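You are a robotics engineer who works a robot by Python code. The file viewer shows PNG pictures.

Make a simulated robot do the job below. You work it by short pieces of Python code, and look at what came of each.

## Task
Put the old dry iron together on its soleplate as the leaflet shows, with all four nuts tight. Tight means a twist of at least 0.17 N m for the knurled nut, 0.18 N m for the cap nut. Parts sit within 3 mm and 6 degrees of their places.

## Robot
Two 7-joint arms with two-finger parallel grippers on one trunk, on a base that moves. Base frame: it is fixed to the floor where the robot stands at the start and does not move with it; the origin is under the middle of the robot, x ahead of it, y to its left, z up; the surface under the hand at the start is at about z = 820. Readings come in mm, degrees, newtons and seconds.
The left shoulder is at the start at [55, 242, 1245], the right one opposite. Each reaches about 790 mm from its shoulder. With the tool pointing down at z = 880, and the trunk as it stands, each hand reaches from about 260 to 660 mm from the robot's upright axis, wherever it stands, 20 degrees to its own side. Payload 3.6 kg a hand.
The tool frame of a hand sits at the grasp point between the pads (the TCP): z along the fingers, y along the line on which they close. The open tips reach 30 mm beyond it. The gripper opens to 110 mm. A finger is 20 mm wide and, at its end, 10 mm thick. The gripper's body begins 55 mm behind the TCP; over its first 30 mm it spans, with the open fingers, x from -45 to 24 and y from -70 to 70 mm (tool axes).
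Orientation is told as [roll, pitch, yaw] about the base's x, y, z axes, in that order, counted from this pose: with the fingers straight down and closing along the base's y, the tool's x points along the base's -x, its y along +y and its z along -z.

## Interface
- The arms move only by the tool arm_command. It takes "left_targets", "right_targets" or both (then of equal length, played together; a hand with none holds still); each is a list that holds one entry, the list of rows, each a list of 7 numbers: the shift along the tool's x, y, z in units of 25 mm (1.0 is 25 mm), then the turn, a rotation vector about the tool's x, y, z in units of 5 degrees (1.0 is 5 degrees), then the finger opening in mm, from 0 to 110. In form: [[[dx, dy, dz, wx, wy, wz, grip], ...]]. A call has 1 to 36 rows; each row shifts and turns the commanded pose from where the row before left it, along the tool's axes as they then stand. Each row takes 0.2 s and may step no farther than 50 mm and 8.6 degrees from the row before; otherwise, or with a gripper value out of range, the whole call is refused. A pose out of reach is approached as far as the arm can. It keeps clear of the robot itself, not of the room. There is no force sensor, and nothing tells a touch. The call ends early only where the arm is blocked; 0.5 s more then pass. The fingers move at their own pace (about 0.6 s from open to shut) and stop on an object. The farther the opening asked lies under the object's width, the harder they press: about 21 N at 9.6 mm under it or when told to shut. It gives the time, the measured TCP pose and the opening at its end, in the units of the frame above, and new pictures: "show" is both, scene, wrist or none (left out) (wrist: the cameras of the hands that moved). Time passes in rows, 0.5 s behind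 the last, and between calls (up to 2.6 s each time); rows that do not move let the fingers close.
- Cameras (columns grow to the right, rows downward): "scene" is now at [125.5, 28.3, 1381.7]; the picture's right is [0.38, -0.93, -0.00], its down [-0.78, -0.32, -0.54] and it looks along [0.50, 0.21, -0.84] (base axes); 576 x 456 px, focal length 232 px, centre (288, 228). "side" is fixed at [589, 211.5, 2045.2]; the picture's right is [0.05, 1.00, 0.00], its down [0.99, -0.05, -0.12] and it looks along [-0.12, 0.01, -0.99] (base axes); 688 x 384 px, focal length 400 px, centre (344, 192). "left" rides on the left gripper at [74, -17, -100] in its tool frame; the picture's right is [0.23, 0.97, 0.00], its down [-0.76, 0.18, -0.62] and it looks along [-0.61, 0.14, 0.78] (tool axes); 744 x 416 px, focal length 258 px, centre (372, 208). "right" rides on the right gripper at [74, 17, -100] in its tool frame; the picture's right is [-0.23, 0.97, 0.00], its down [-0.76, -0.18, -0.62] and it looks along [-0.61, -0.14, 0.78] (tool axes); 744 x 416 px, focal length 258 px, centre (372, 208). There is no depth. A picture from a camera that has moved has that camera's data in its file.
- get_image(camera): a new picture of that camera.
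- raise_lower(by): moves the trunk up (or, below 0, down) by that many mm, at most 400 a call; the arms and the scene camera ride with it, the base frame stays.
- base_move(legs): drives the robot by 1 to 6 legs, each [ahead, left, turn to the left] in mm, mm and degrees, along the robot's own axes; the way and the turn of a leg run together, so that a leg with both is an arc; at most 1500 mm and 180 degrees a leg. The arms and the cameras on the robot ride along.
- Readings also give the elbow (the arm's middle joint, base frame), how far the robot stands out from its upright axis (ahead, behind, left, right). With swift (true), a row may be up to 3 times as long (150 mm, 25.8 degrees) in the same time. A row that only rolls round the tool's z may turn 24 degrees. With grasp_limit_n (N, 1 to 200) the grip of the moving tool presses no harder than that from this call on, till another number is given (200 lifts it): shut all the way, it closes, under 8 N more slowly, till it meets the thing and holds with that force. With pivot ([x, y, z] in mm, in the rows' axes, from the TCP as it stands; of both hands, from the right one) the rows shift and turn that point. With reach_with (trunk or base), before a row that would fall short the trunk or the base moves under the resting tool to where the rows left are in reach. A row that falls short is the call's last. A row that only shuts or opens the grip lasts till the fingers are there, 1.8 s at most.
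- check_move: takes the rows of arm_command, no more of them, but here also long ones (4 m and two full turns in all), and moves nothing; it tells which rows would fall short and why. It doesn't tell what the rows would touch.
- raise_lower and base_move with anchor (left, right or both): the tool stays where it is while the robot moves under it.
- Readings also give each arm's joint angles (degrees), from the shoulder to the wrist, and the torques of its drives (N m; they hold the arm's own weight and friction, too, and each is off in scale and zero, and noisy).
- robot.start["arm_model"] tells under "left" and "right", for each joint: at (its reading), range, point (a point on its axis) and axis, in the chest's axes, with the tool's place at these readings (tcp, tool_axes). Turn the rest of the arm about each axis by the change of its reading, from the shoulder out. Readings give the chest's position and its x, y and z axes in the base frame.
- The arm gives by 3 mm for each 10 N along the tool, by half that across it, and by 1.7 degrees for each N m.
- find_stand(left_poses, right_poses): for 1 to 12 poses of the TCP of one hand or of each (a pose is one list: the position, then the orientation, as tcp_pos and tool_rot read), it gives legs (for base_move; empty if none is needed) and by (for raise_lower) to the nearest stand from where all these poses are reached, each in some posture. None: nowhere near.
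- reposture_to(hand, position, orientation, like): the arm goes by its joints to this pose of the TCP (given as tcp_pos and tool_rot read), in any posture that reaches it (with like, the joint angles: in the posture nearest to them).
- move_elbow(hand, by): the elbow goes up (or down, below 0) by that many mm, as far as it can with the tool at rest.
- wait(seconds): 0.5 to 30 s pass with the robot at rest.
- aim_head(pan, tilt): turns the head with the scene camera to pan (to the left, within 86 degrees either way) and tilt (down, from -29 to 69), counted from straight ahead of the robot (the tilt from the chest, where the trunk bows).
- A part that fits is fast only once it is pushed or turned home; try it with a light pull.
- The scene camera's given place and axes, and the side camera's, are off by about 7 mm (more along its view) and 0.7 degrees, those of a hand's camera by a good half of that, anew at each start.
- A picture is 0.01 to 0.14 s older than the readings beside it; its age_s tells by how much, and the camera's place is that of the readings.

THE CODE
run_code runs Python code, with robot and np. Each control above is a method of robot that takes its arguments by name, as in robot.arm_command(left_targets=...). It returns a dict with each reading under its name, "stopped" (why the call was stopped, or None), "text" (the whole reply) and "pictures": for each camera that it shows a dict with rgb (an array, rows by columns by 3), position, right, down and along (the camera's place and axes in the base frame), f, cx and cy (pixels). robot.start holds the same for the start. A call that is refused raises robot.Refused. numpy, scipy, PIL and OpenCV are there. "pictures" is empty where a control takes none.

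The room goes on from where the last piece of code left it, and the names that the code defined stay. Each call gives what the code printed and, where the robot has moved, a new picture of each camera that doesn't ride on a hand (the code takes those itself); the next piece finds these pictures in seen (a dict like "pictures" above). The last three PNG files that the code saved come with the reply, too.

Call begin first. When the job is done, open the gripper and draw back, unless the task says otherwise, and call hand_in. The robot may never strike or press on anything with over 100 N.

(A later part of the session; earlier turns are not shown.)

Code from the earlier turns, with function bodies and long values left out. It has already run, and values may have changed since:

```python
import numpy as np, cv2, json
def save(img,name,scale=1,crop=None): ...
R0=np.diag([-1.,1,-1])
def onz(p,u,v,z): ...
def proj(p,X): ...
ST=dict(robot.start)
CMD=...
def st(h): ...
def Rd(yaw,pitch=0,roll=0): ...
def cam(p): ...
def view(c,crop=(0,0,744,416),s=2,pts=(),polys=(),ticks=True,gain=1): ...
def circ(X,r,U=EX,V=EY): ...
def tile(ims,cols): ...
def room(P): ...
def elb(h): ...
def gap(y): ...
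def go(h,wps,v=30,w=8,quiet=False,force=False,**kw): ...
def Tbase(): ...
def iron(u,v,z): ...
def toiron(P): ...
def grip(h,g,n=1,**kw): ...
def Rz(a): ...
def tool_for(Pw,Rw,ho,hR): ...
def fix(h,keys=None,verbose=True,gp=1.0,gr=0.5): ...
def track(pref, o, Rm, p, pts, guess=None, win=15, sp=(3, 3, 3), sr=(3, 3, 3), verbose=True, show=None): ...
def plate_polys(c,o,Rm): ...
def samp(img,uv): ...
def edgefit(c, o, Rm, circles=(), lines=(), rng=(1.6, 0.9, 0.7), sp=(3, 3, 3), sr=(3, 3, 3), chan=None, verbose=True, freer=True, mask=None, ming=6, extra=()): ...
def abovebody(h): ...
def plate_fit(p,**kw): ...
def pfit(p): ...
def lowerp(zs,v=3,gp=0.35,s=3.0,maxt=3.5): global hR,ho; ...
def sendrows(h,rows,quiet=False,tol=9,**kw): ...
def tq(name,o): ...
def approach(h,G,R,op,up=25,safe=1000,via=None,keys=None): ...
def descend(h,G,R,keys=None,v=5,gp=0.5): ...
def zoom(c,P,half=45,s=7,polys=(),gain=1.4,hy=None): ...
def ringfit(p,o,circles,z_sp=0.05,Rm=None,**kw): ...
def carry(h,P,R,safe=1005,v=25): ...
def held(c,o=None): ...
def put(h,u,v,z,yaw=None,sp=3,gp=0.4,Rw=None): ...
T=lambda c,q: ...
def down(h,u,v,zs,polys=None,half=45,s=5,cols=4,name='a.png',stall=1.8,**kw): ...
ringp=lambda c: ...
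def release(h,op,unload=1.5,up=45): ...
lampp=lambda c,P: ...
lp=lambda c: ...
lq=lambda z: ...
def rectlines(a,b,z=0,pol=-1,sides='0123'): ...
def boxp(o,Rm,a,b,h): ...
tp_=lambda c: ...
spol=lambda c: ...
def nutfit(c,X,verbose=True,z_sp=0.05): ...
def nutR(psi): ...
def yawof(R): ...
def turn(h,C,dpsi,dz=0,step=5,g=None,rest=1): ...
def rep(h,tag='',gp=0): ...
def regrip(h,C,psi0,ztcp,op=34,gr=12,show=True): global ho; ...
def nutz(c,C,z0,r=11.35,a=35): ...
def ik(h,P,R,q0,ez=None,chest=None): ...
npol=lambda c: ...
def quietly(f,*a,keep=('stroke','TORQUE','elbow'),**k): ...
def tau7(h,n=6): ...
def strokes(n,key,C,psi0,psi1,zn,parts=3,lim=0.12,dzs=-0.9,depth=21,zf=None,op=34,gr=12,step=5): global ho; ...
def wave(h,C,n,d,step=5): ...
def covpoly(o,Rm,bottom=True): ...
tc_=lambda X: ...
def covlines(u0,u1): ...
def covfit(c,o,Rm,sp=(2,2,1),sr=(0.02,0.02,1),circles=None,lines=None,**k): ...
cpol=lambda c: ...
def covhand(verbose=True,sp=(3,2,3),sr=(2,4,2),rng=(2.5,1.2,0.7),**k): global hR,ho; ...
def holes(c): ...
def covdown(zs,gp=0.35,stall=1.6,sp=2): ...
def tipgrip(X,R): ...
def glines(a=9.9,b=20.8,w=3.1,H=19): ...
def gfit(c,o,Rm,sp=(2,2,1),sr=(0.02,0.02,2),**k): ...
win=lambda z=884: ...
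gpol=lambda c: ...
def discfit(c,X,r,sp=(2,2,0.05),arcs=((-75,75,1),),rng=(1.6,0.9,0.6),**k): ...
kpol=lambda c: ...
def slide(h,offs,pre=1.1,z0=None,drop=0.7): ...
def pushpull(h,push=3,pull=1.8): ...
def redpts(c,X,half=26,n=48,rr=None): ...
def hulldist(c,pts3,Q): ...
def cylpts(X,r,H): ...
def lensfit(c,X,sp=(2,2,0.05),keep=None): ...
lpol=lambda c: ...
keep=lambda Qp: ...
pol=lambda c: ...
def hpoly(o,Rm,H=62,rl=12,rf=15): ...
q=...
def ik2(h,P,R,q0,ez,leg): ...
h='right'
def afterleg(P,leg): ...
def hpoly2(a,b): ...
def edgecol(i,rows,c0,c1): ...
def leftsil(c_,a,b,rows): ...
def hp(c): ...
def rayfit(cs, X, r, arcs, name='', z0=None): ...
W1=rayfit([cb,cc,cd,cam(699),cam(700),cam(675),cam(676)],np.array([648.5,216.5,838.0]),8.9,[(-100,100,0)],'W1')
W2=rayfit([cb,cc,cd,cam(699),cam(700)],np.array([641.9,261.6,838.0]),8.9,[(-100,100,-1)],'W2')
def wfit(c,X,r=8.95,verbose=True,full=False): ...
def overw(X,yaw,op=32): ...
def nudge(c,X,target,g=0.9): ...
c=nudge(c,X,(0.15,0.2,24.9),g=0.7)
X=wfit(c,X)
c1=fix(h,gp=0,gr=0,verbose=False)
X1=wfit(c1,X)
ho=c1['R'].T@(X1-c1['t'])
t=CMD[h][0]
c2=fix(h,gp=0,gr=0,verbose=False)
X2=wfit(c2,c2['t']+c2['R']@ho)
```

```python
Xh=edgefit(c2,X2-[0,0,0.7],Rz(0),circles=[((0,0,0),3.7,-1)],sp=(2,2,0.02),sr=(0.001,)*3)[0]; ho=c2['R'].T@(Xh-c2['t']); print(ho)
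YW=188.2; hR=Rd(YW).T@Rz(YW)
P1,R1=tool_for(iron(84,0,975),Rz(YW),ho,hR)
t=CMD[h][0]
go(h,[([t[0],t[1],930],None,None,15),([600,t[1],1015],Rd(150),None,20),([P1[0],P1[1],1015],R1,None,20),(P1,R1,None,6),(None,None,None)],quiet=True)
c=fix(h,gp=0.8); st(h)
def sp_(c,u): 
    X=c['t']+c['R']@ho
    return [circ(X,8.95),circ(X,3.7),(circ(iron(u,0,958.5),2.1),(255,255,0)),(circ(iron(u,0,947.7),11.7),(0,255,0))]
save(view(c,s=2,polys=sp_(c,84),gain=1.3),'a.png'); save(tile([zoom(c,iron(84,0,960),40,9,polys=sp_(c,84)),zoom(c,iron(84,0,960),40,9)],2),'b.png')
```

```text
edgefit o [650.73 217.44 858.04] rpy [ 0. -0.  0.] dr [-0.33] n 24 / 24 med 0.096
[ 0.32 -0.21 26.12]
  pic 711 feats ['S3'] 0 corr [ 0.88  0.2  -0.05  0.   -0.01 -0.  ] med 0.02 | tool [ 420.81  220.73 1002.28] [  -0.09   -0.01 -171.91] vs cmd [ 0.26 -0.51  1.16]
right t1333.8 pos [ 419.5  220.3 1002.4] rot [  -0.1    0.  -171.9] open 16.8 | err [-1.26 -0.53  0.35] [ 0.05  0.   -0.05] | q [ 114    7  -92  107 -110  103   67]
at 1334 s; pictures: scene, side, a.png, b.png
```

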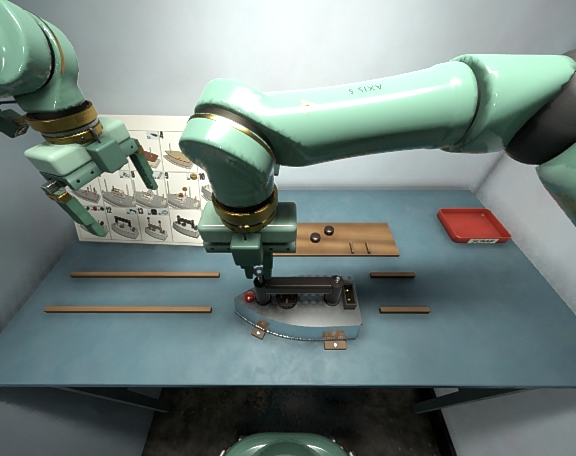

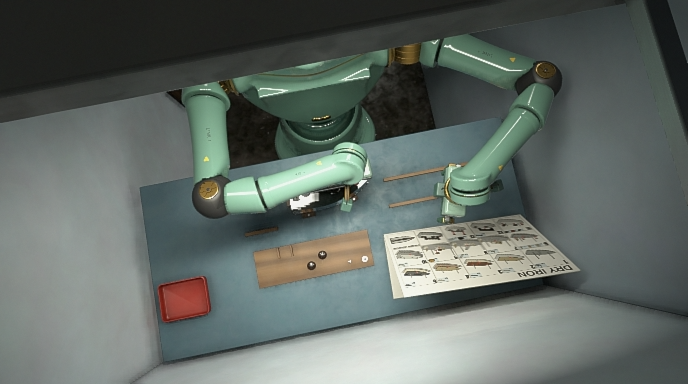

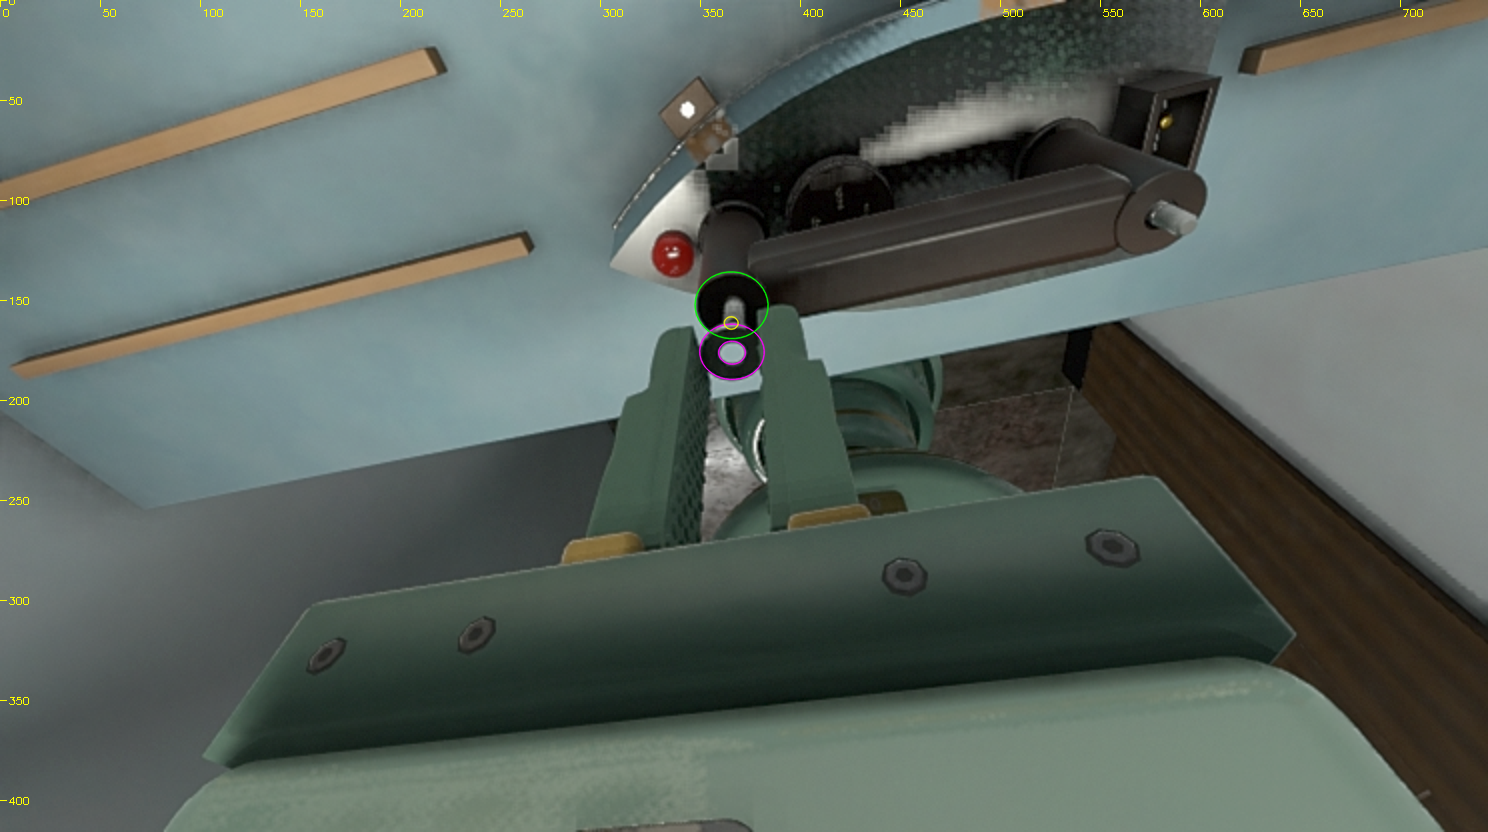

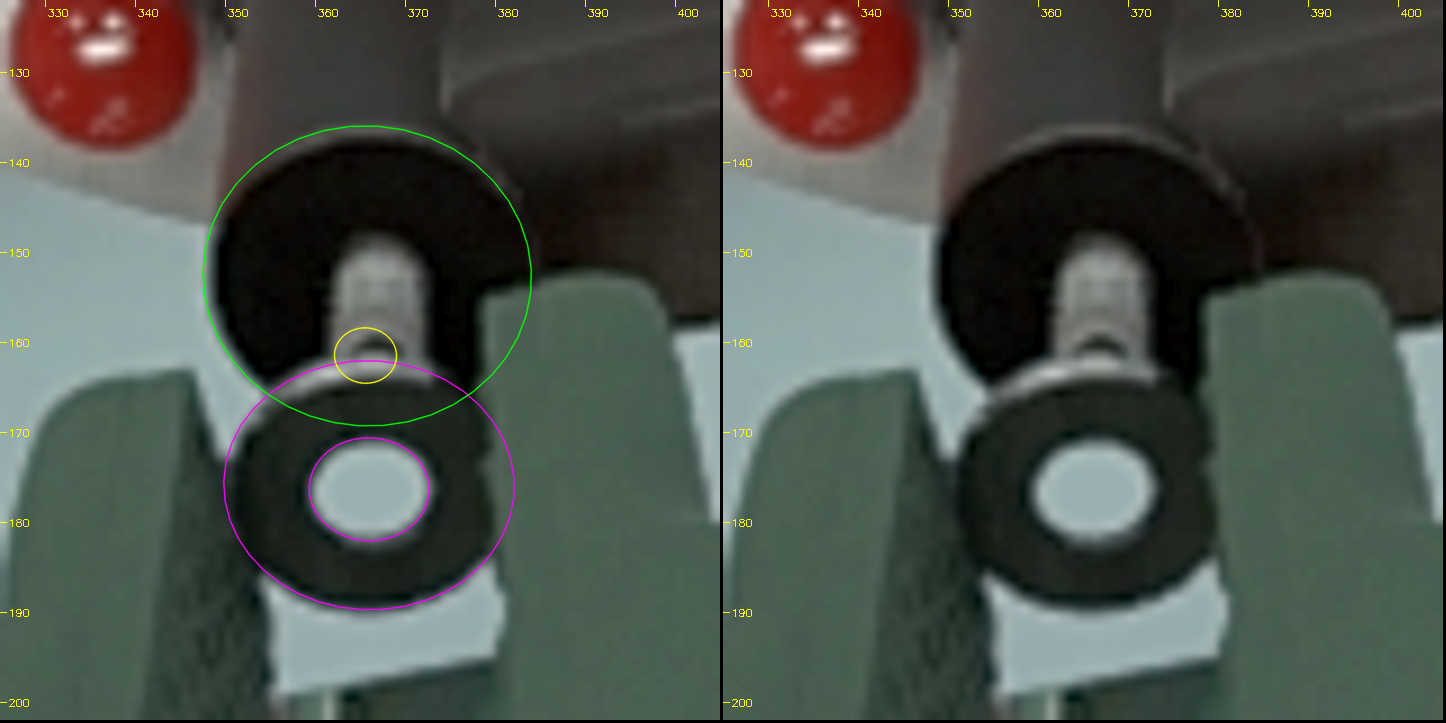

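```python
def legfit(c,X,verbose=False,arcs=((110,250),)):
    Rm=c['R']@R0
    return edgefit(c,X,Rm,circles=[((0,0,0),11.25,1,a,b) for a,b in arcs],sp=(2,2,0.02),sr=(0.001,)*3,ming=2,verbose=verbose,freer=False)[0]
L=legfit(c,iron(83.3,0,947.7),True,((110,230),(70,110))); print(toiron(L))
def lp(c,L):
    X=c['t']+c['R']@ho
    return [circ(X,3.5),(circ(L+[0,0,10.8],1.9),(255,255,0)),(circ(L,11.25),(0,255,0))]
ims=[zoom(c,L+[0,0,10],30,8,polys=lp(c,L))]
def servo(c,L,z,fitf,g=0.8,sp=2):
    X=c['t']+c['R']@ho; d=np.r_[(L-X)[:2]*g,z-X[2]]
    go(h,[(CMD[h][0]+d,None,None,sp),(None,None,None)],quiet=True); c=fix(h,gp=0,gr=0,verbose=False); L=fitf(c,L)
    X=c['t']+c['R']@ho; print('  pic',c['id'],'z',round(X[2],1),'target-part (tool)',(c['R'].T@(L-X))[:2],'e',c['t']-CMD[h][0],ST[h+'_opening']); return c,L
ff=lambda c,L: legfit(c,L,False,((110,230),(70,110)))
for z in (968,963,962):
    c,L=servo(c,L,z,ff); ims.append(zoom(c,L+[0,0,10],30,8,polys=lp(c,L)))
save(tile(ims,4),'a.png')
```

```text
edgefit o [420.52 220.94 947.7 ] rpy [  -0.09   -0.01 -171.91] dr [0. 0.] n 40 / 40 med 0.165
[ 83.51   0.39 947.7 ]
  pic 712 z 966.5 target-part (tool) [ 0.56 -0.02] e [-0.37 -0.4  -1.24] 16.8
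  pic 713 z 963.6 target-part (tool) [-0.2   0.41] e [-0.02  0.13 -0.69] 16.8
  pic 714 z 962.4 target-part (tool) [-0.12 -0.93] e [-0.2  -0.76 -0.32] 16.8
at 1336 s; pictures: scene, side, a.png
```

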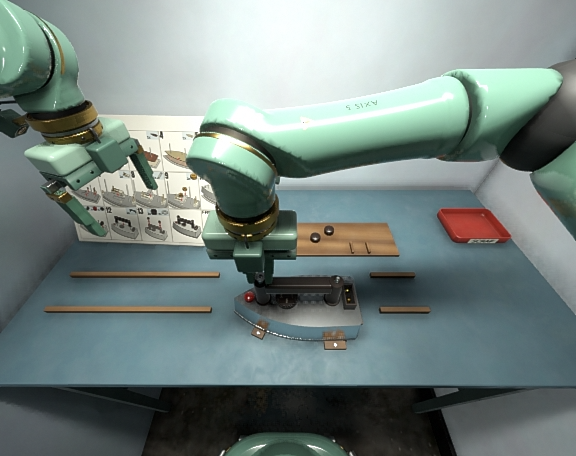

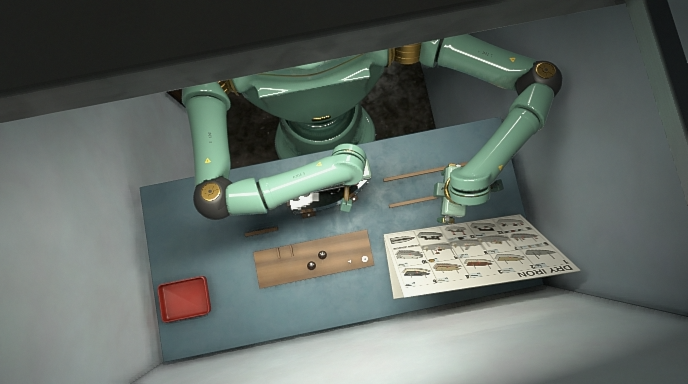

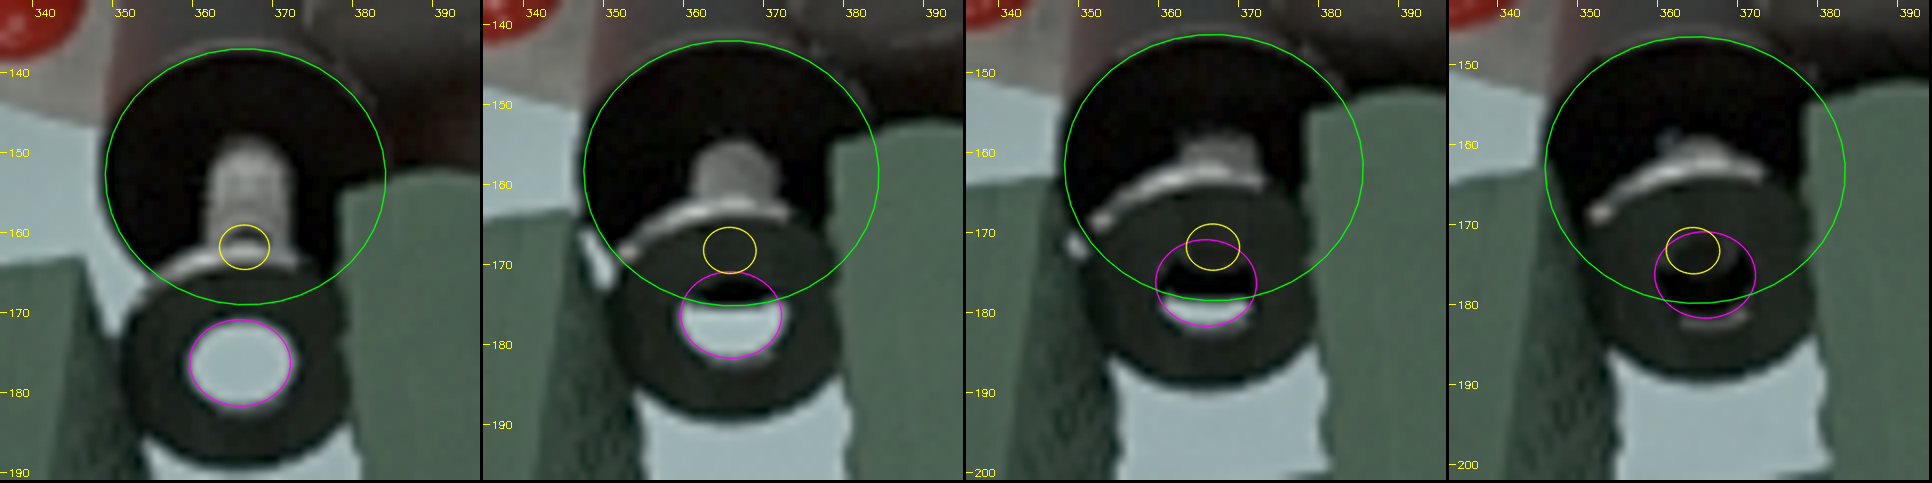

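```python
ims=[]
for z in (960,957.5,955,953):
    c,L=servo(c,L,z,ff,g=0.4,sp=1.5); ims.append(zoom(c,L+[0,0,8],30,8,polys=lp(c,L)[:1],gain=2.2))
    if (c['t']-CMD[h][0])[2]>1.8: print('STALL'); break
save(tile(ims,4),'a.png')
```

```text
pic 715 z 959.7 target-part (tool) [ 0.5  -1.48] e [-0.33 -0.68 -0.63] 16.8
  pic 716 z 957.4 target-part (tool) [ 0.3  -0.67] e [-0.46 -0.98 -0.69] 16.8
  pic 717 z 954.7 target-part (tool) [0.02 0.06] e [-0.23 -0.78 -0.96] 16.6
  pic 718 z 953.7 target-part (tool) [0.09 0.25] e [-0.52 -0.96 -0.23] 16.6
at 1340 s; pictures: scene, side, a.png
```

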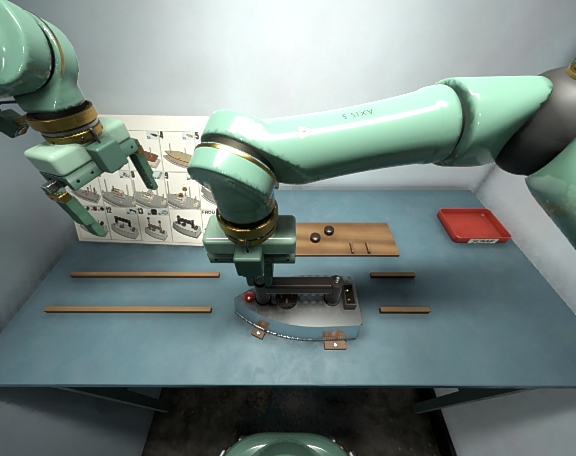

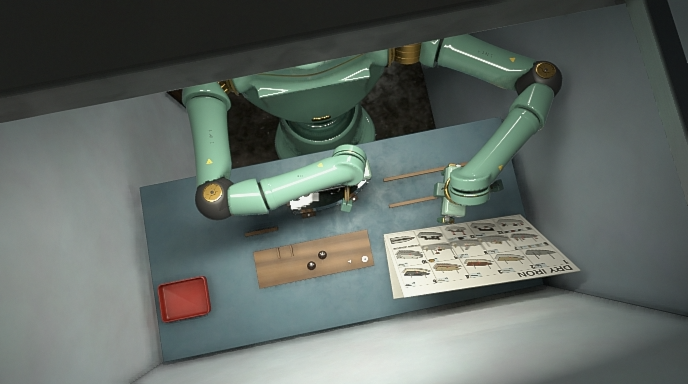

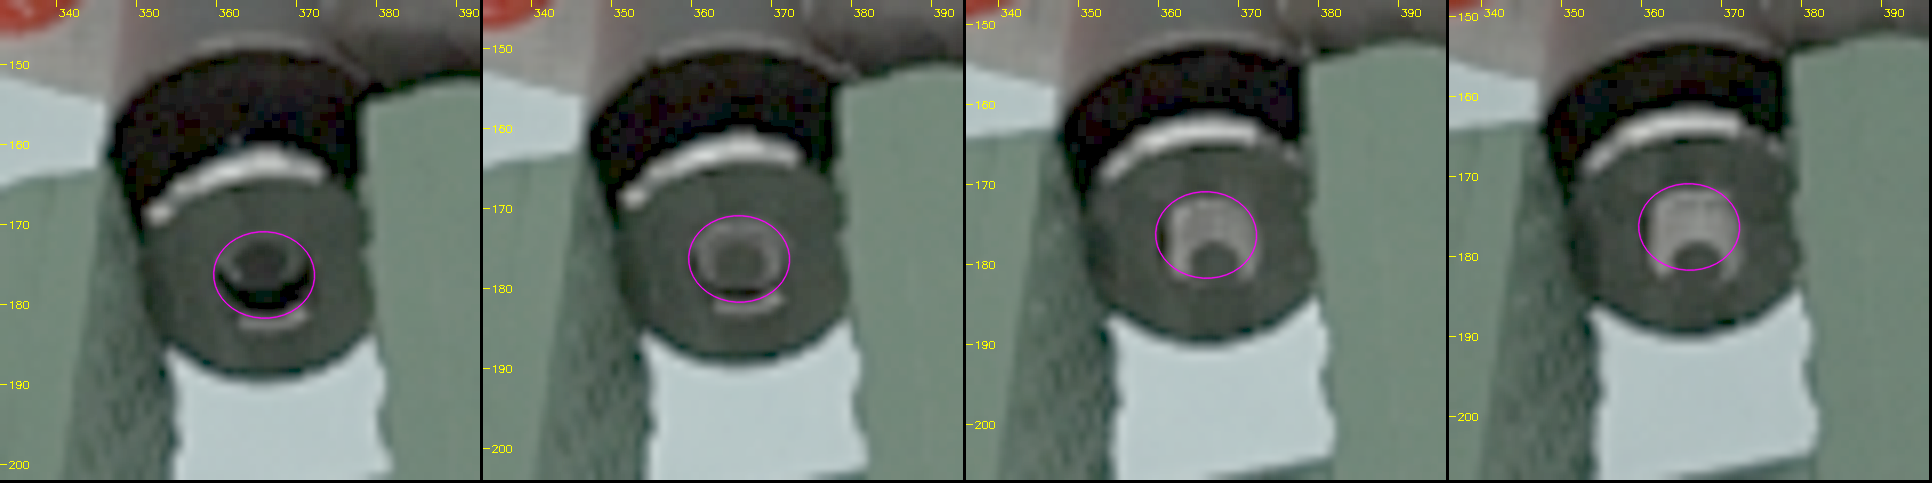

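```python
c,L=servo(c,L,952,ff,g=0.0,sp=1.5)
grip(h,28,2); c1=fix(h,gp=0,gr=0,verbose=False)
t=CMD[h][0]; go(h,[(t+[0,0,10],None,28,4),(t+[0,0,30],None,28,10),(None,None,28)],quiet=True); c=fix(h,gp=0.5)
save(tile([zoom(c1,L,35,9,gain=2),zoom(c,L,35,9,gain=2),zoom(c,L,35,9,gain=2,polys=[circ(L+[0,0,1.6],8.95)])],3),'a.png')
```

```text
pic 719 z 952.3 target-part (tool) [0.02 0.22] e [-0.39 -0.77  0.05] 16.6
   grip 28 -> 27.7
  pic 721 feats ['S3'] 0 corr [ 0.57 -1.23 -0.1  -0.01 -0.01 -0.  ] med 0.03 | tool [ 420.69  222.6  1007.79] [  -0.01    0.02 -171.92] vs cmd [-0.05  0.79 -0.57]
at 1342 s; pictures: scene, side, a.png
```

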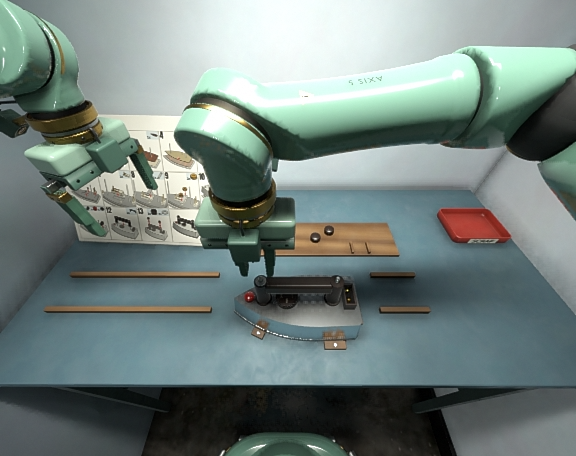

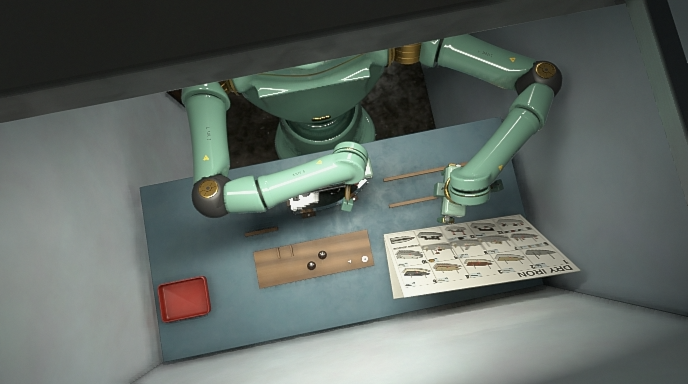

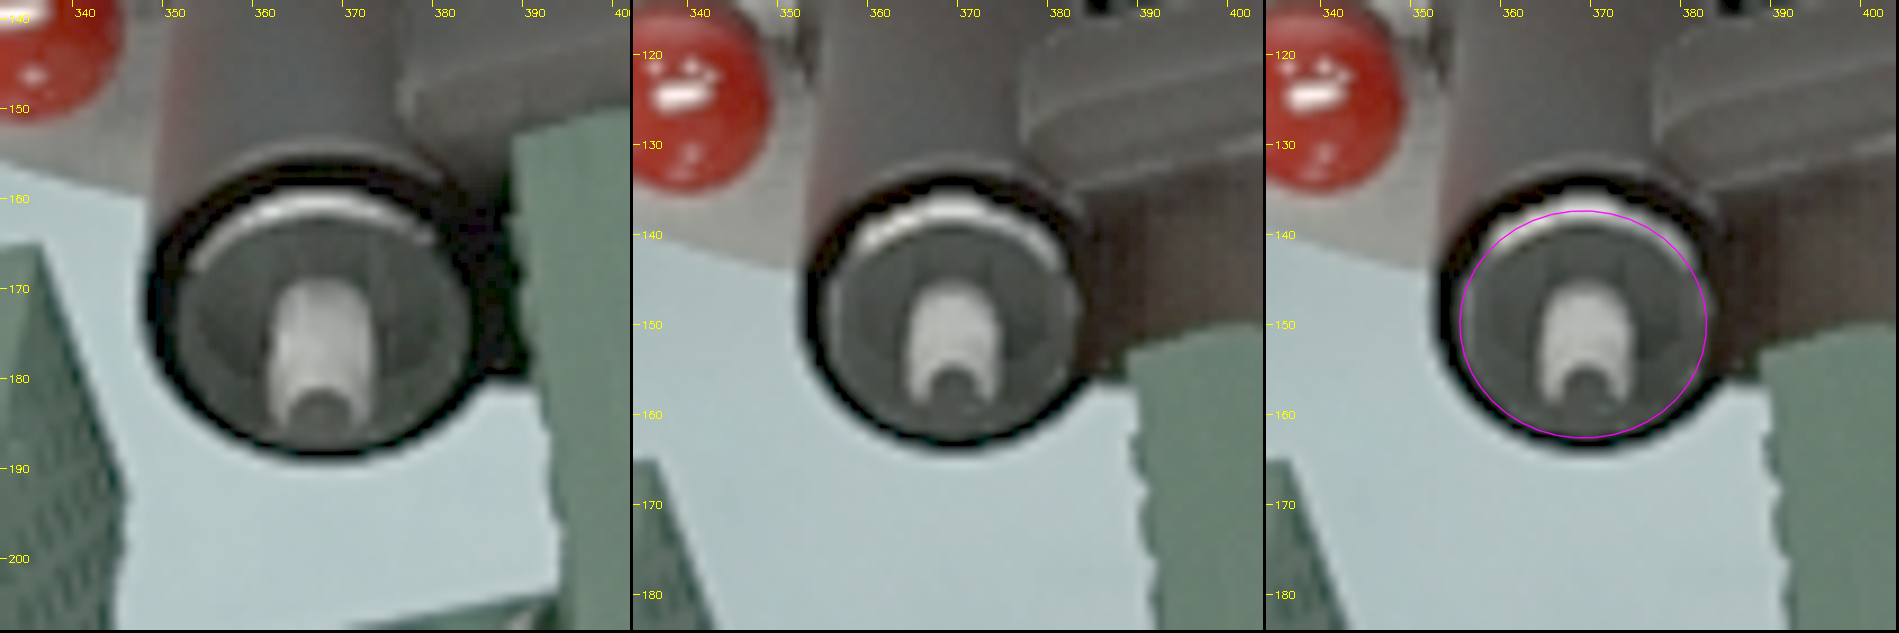

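```python
for i,uv in ((704,(245,232)),(700,(157,246)),(700,(276,229)),(681,(178,224)),(681,(286,207))):
    X_=onz(cam(i),uv,821) if 1 else None; print(i,X_,room(X_))
print(room(W2),room(W1))
q=np.array(ST['right_joint angles'])
for yw in (98,110): print(yw, ik(h,tipgrip([W2[0],W2[1],833.5],Rd(yw)),Rd(yw),q,1080) if 1 else 0)
```

```text
Traceback (most recent call last):
  File "code196", line 2, in <module>
    X_=onz(cam(i),uv,821) if 1 else None; print(i,X_,room(X_))
       ~~~^^^^^^^^^^^^^^^
TypeError: onz() missing 1 required positional argument: 'z'
at 1342 s; pictures: none, as the robot has not moved
```

```python
for i,uv in ((704,(245,232)),(700,(157,246)),(700,(276,229)),(681,(178,224)),(681,(286,207))):
    X_=onz(cam(i),uv[0],uv[1],821); print(i,X_,room(X_))
print(room(W2),room(W1))
```

```text
704 [571.11 327.27 821.  ] [611.95 242.46 821.  ]
700 [766.68 342.75 821.  ] [807.72 229.89 821.  ]
700 [578.24 325.29 821.  ] [618.73 239.49 821.  ]
681 [764.36 341.5  821.  ] [805.26 228.98 821.  ]
681 [575.69 323.28 821.  ] [615.92 237.86 821.  ]
[672.79 167.01 838.61] [672.91 121.99 838.45]
at 1342 s; pictures: none, as the robot has not moved
```

```python
t=CMD[h][0]
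go(h,[([t[0],t[1],1020],None,32,10),([560,200,1020],Rd(130),32,20),([640,215,940],Rd(100),32,20),([642,240,900],Rd(100),32,10),(None,None,32)],quiet=True)
c,X=overw(W2,100); st(h)
save(view(c,s=1.5,gain=1.3),'b.png')
```

```text
pic 722 feats ['S3'] 0 corr [-0.28 -1.23  0.11 -0.    0.    0.01] med 0.01 | tool [642.1  262.13 874.61] [  0.05   0.15 100.4 ] vs cmd [ 0.    0.87 -0.89]
   edgefit o [642.47 261.27 838.61] rpy [ 0.    0.   85.84] dr [-0. -0.] n 40 / 40 med 0.576
  pic 723 feats ['S3'] 0 corr [ 0.26 -0.74 -0.9  -0.   -0.01  0.01] med 0.01 | tool [641.76 261.66 863.16] [ 0.1   0.13 99.88] vs cmd [-0.71  0.38 -0.34]
   edgefit o [641.42 260.89 838.6 ] rpy [-0.    0.   84.88] dr [-0.01 -0.  ] n 40 / 40 med 0.45299999999999996
   in tool [ 0.64  0.42 24.55]
right t1349.8 pos [641.1 262.1 863.8] rot [ 0.2  0.1 99.9] open 31.7 | err [-1.02  0.64  0.47] [-0.09  0.16 -0.06] | q [  95  -14  -98   33 -118   98  106]
at 1350 s; pictures: scene, side, a.png, b.png
```

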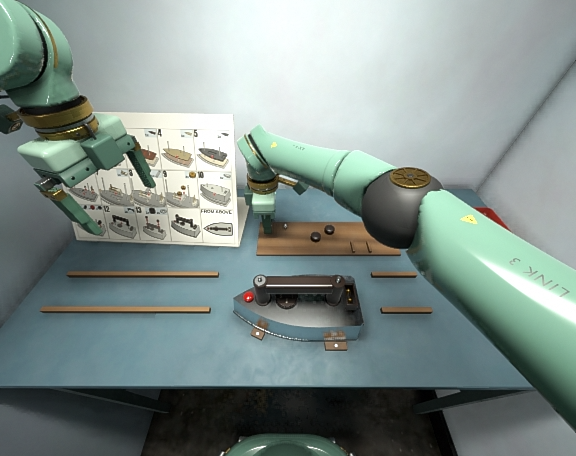

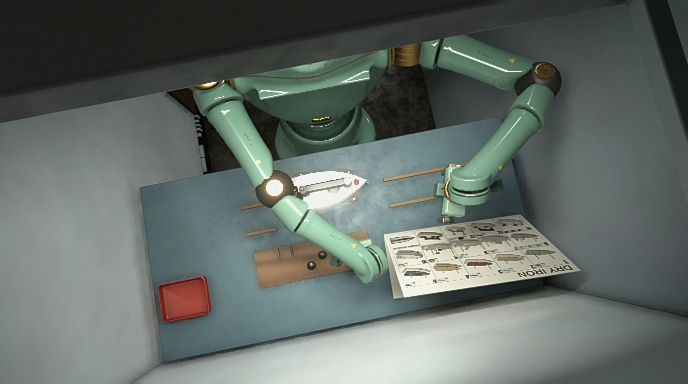

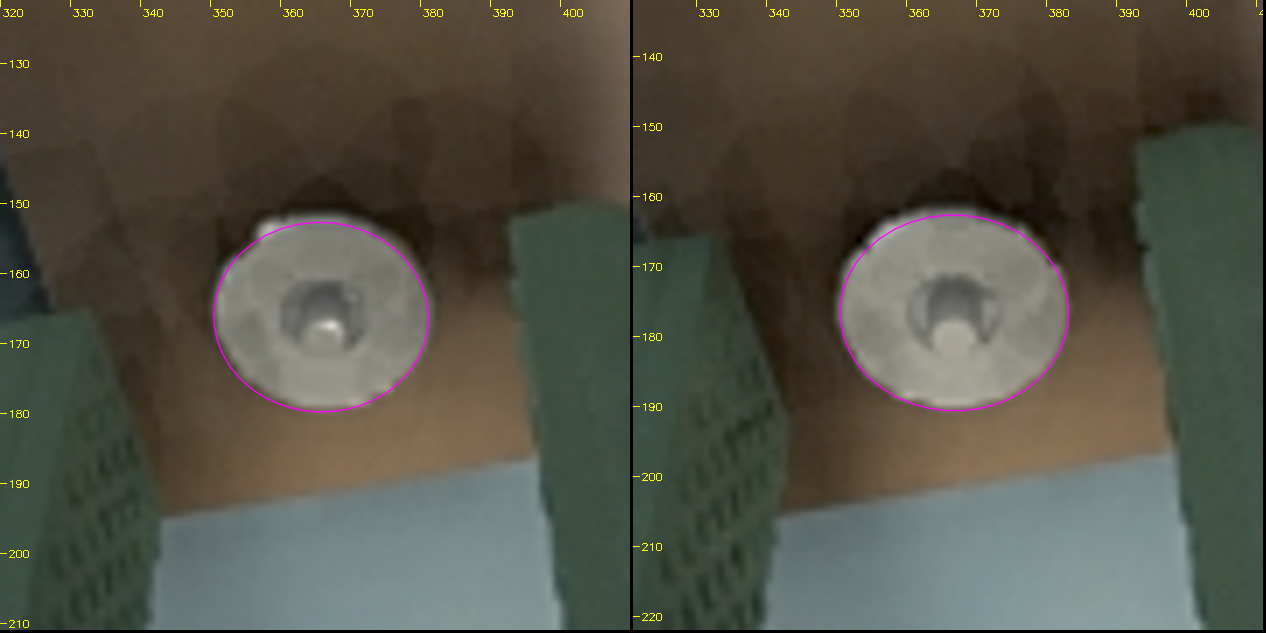

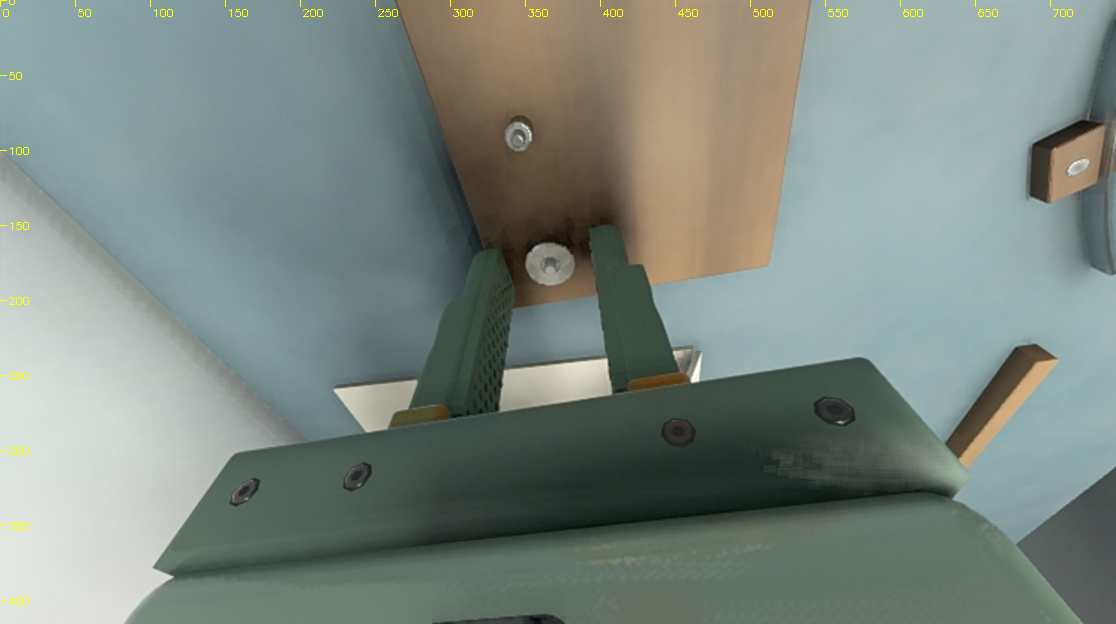

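```python
print(elb(h),ST['chest position'])
grip(h,22,1); grip(h,11,3); c1=fix(h,gp=0,gr=0,verbose=False); X1=wfit(c1,X); ho=c1['R'].T@(X1-c1['t']); print('ho',ho)
t=CMD[h][0]
go(h,[(t+[0,0,6],None,None,1.5),(t+[0,0,20],None,None,5),(None,None,None)],quiet=True); c2=fix(h,gp=0,gr=0,verbose=False)
X2=wfit(c2,c2['t']+c2['R']@ho)
Xh=edgefit(c2,X2-[0,0,0.7],Rz(0),circles=[((0,0,0),3.5,0)],sp=(2,2,0.02),sr=(0.001,)*3)[0]; ho=c2['R'].T@(Xh-c2['t']); print(ho,ST[h+'_opening'])
save(tile([zoom(c1,X1,35,9,polys=[circ(X1,8.95)]),zoom(c2,X2,35,9,polys=[circ(X2,8.95),circ(Xh,3.5)]),zoom(c2,X2,35,9)],3),'a.png')
```

```text
[ 455.72  -19.9  1096.7 ] [126.3, 139.5, 1137.7]
   grip 22 -> 21.6
   grip 11 -> 17.0
   edgefit o [642.85 261.12 838.6 ] rpy [-0.   0.  86.4] dr [-0. -0.] n 40 / 40 med 0.273
ho [ 0.32 -0.07 26.02]
   edgefit o [642.86 260.04 858.27] rpy [-0.    0.   85.44] dr [-0. -0.] n 40 / 40 med 0.429
   edgefit o [642.98 259.82 857.57] rpy [-0. -0.  0.] dr [-0.09] n 24 / 24 med 0.132
[ 0.56 -0.17 26.72] 17.0
at 1353 s; pictures: scene, side, a.png
```

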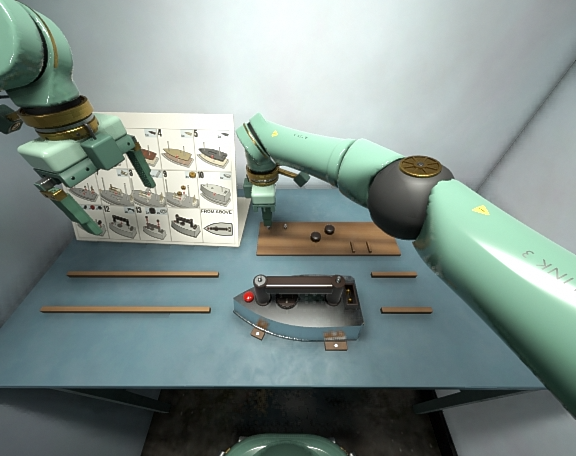

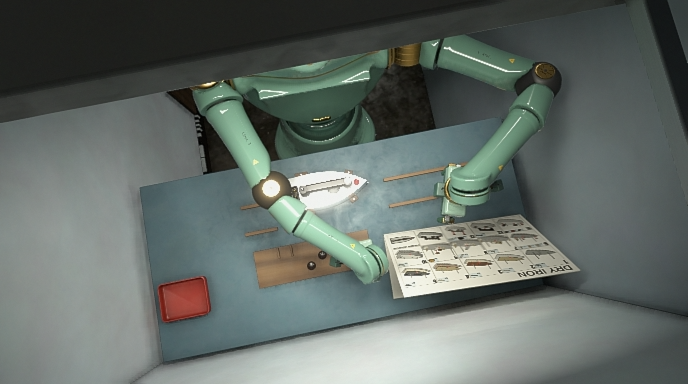

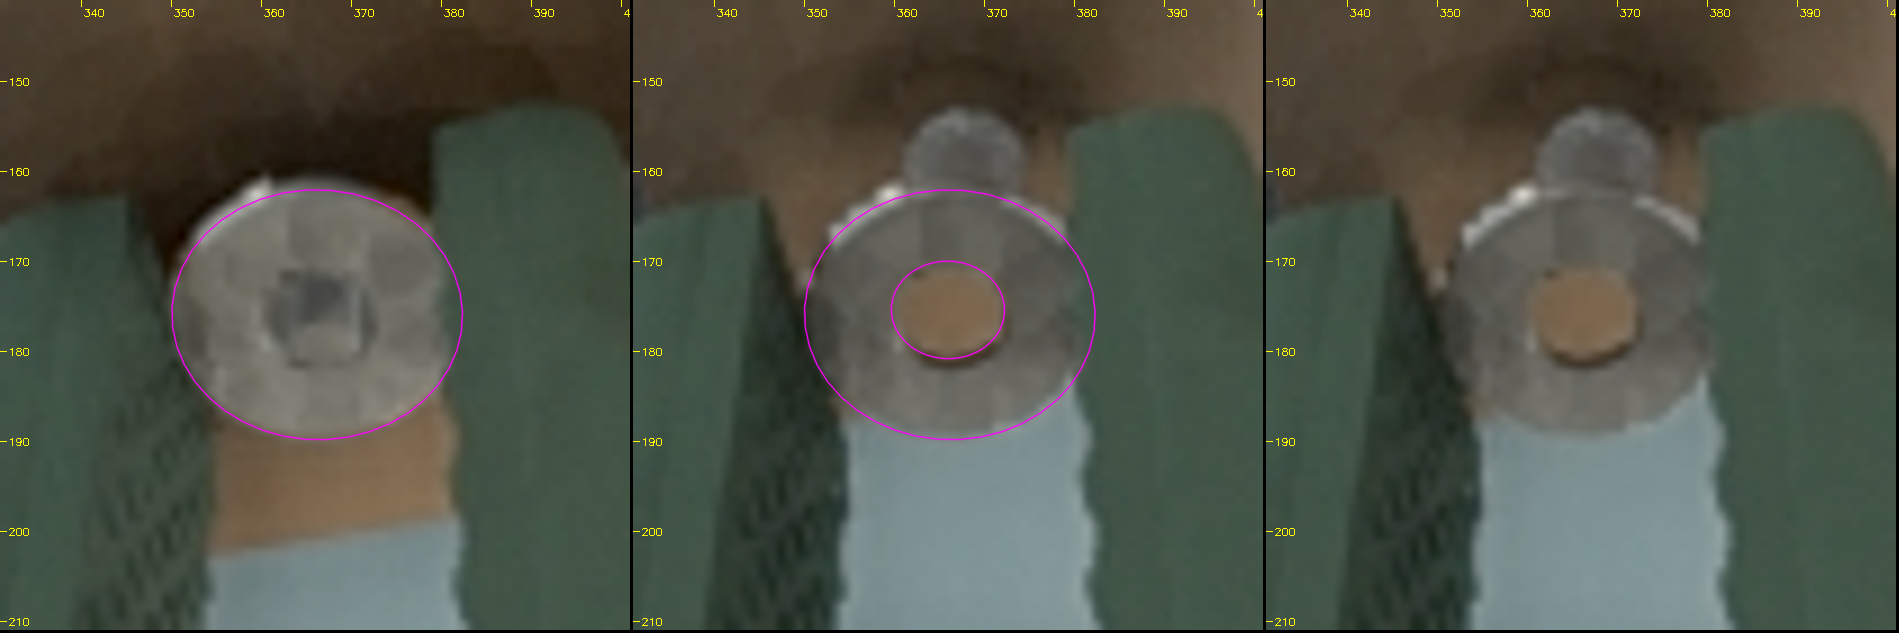

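```python
Xh2=onz(c2,*proj(c2,Xh),c2['t'][2]-26.0); ho=c2['R'].T@(Xh2-c2['t']); print(ho)
P1,R1=tool_for(iron(-42,0,975),Rz(YW),ho,hR)
t=CMD[h][0]
go(h,[([640,215,905],None,None,10),([620,170,960],None,None,15),([560,130,1015],Rd(130),None,20),([P1[0],P1[1],1015],R1,None,20),(P1,R1,None,6),(None,None,None)],quiet=True)
c=fix(h,gp=0.8); st(h); print(elb(h),gap(elb(h)[1]))
L=legfit(c,iron(-42,0,947.7),True,((110,250),)); print(toiron(L))
save(view(c,s=1.5,gain=1.3),'a.png'); save(tile([zoom(c,L+[0,0,10],40,9,polys=lp(c,L)),zoom(c,L+[0,0,10],40,9,gain=2)],2),'b.png')
```

```text
[ 0.99 -0.06 26.  ]
  pic 726 feats ['S1', 'S3', 'S4'] 0 corr [-0.18 -0.65 -0.78 -0.01  0.    0.03] med 0.05 | tool [ 439.27   96.58 1000.8 ] [  -0.02   -0.35 -171.73] vs cmd [ 1.38  0.   -0.2 ]
right t1358.9 pos [ 439.4   97.6 1001.8] rot [   0.    -0.4 -171.7] open 17.0 | err [0.41 1.02 0.96] [-0.04  0.22  0.06] | q [ 117   30  -95  125 -108  103   61] 
[ 435.12 -256.79 1210.2 ] 235.21348532202813
   edgefit o [439.35  96.42 947.7 ] rpy [  -0.02   -0.35 -171.73] dr [0.] n 20 / 20 med 0.15
[-42.42  -0.44 947.7 ]
at 1359 s; pictures: scene, side, a.png, b.png
```

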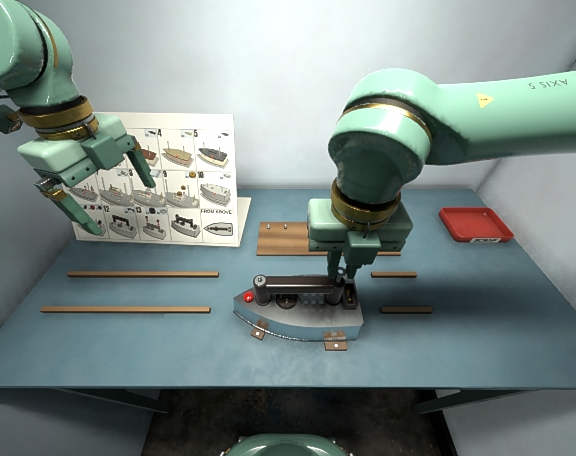

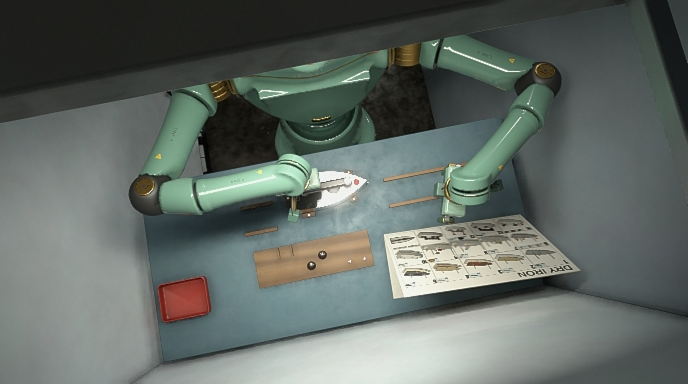

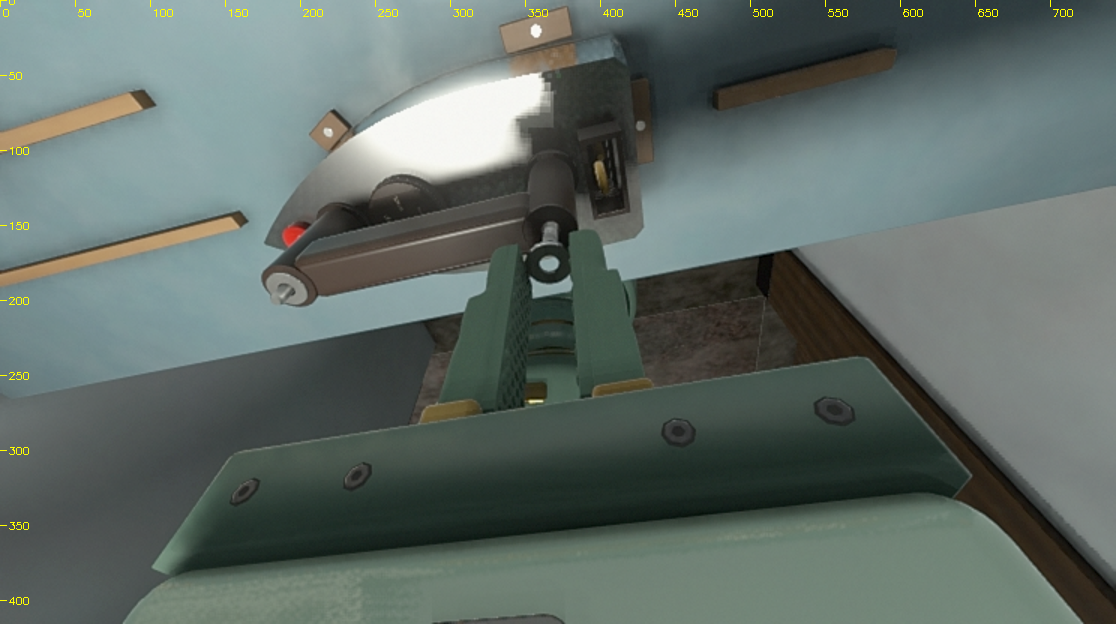

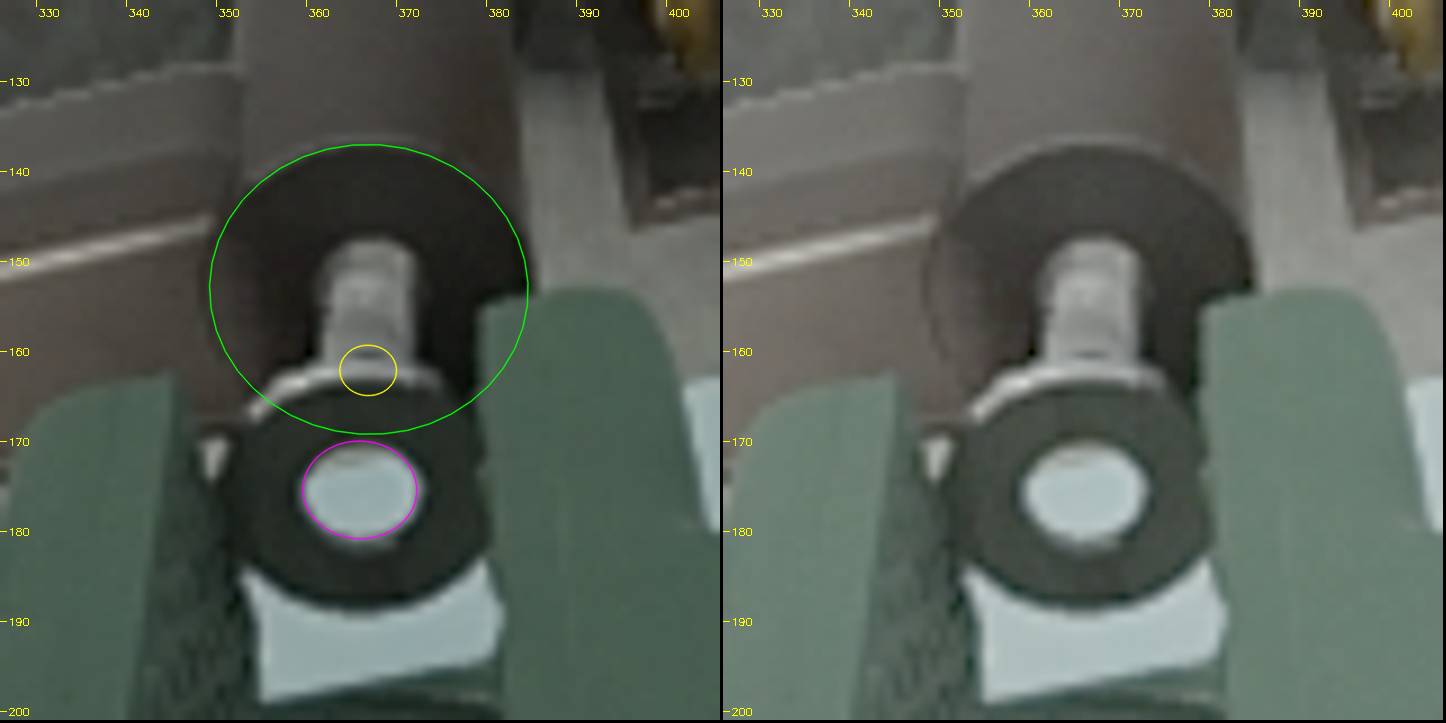

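```python
ff=lambda c,L: legfit(c,L,False,((120,250),))
ho=ho+[-0.3,0.1,0]
ims=[]
for z,g in ((968,0.7),(963,0.5),(961.5,0.5),(959.5,0.5),(957.5,0.4),(955,0.3),(953,0.3),(952,0)):
    c,L=servo(c,L,z,ff,g=g,sp=1.8); ims.append(zoom(c,L+[0,0,8],30,8,polys=lp(c,L),gain=2.2))
    if z<960 and (c['t']-CMD[h][0])[2]>1.8: print('STALL'); break
save(tile(ims,4),'a.png')
```

```text
pic 727 z 968.0 target-part (tool) [0.53 0.38] e [-0.3   0.08  0.01] 17.0
  pic 728 z 963.1 target-part (tool) [ 0.22 -0.35] e [-0.08 -0.28  0.13] 17.0
  pic 729 z 961.4 target-part (tool) [ 0.11 -0.22] e [-0.07 -0.45 -0.01] 17.0
  pic 730 z 960.3 target-part (tool) [-0.52 -0.  ] e [ 0.34 -0.23  0.76] 17.0
  pic 731 z 957.8 target-part (tool) [-0.19 -0.24] e [ 0.25 -0.44  1.06] 17.0
  pic 732 z 954.3 target-part (tool) [0.12 0.07] e [-0.01 -0.13  0.31] 17.0
  pic 733 z 952.7 target-part (tool) [0.72 0.32] e [-0.52 -0.14 -0.01] 17.0
  pic 734 z 952.4 target-part (tool) [ 0.34 -0.42] e [-0.31 -0.52  0.37] 17.0
at 1365 s; pictures: scene, side, a.png
```

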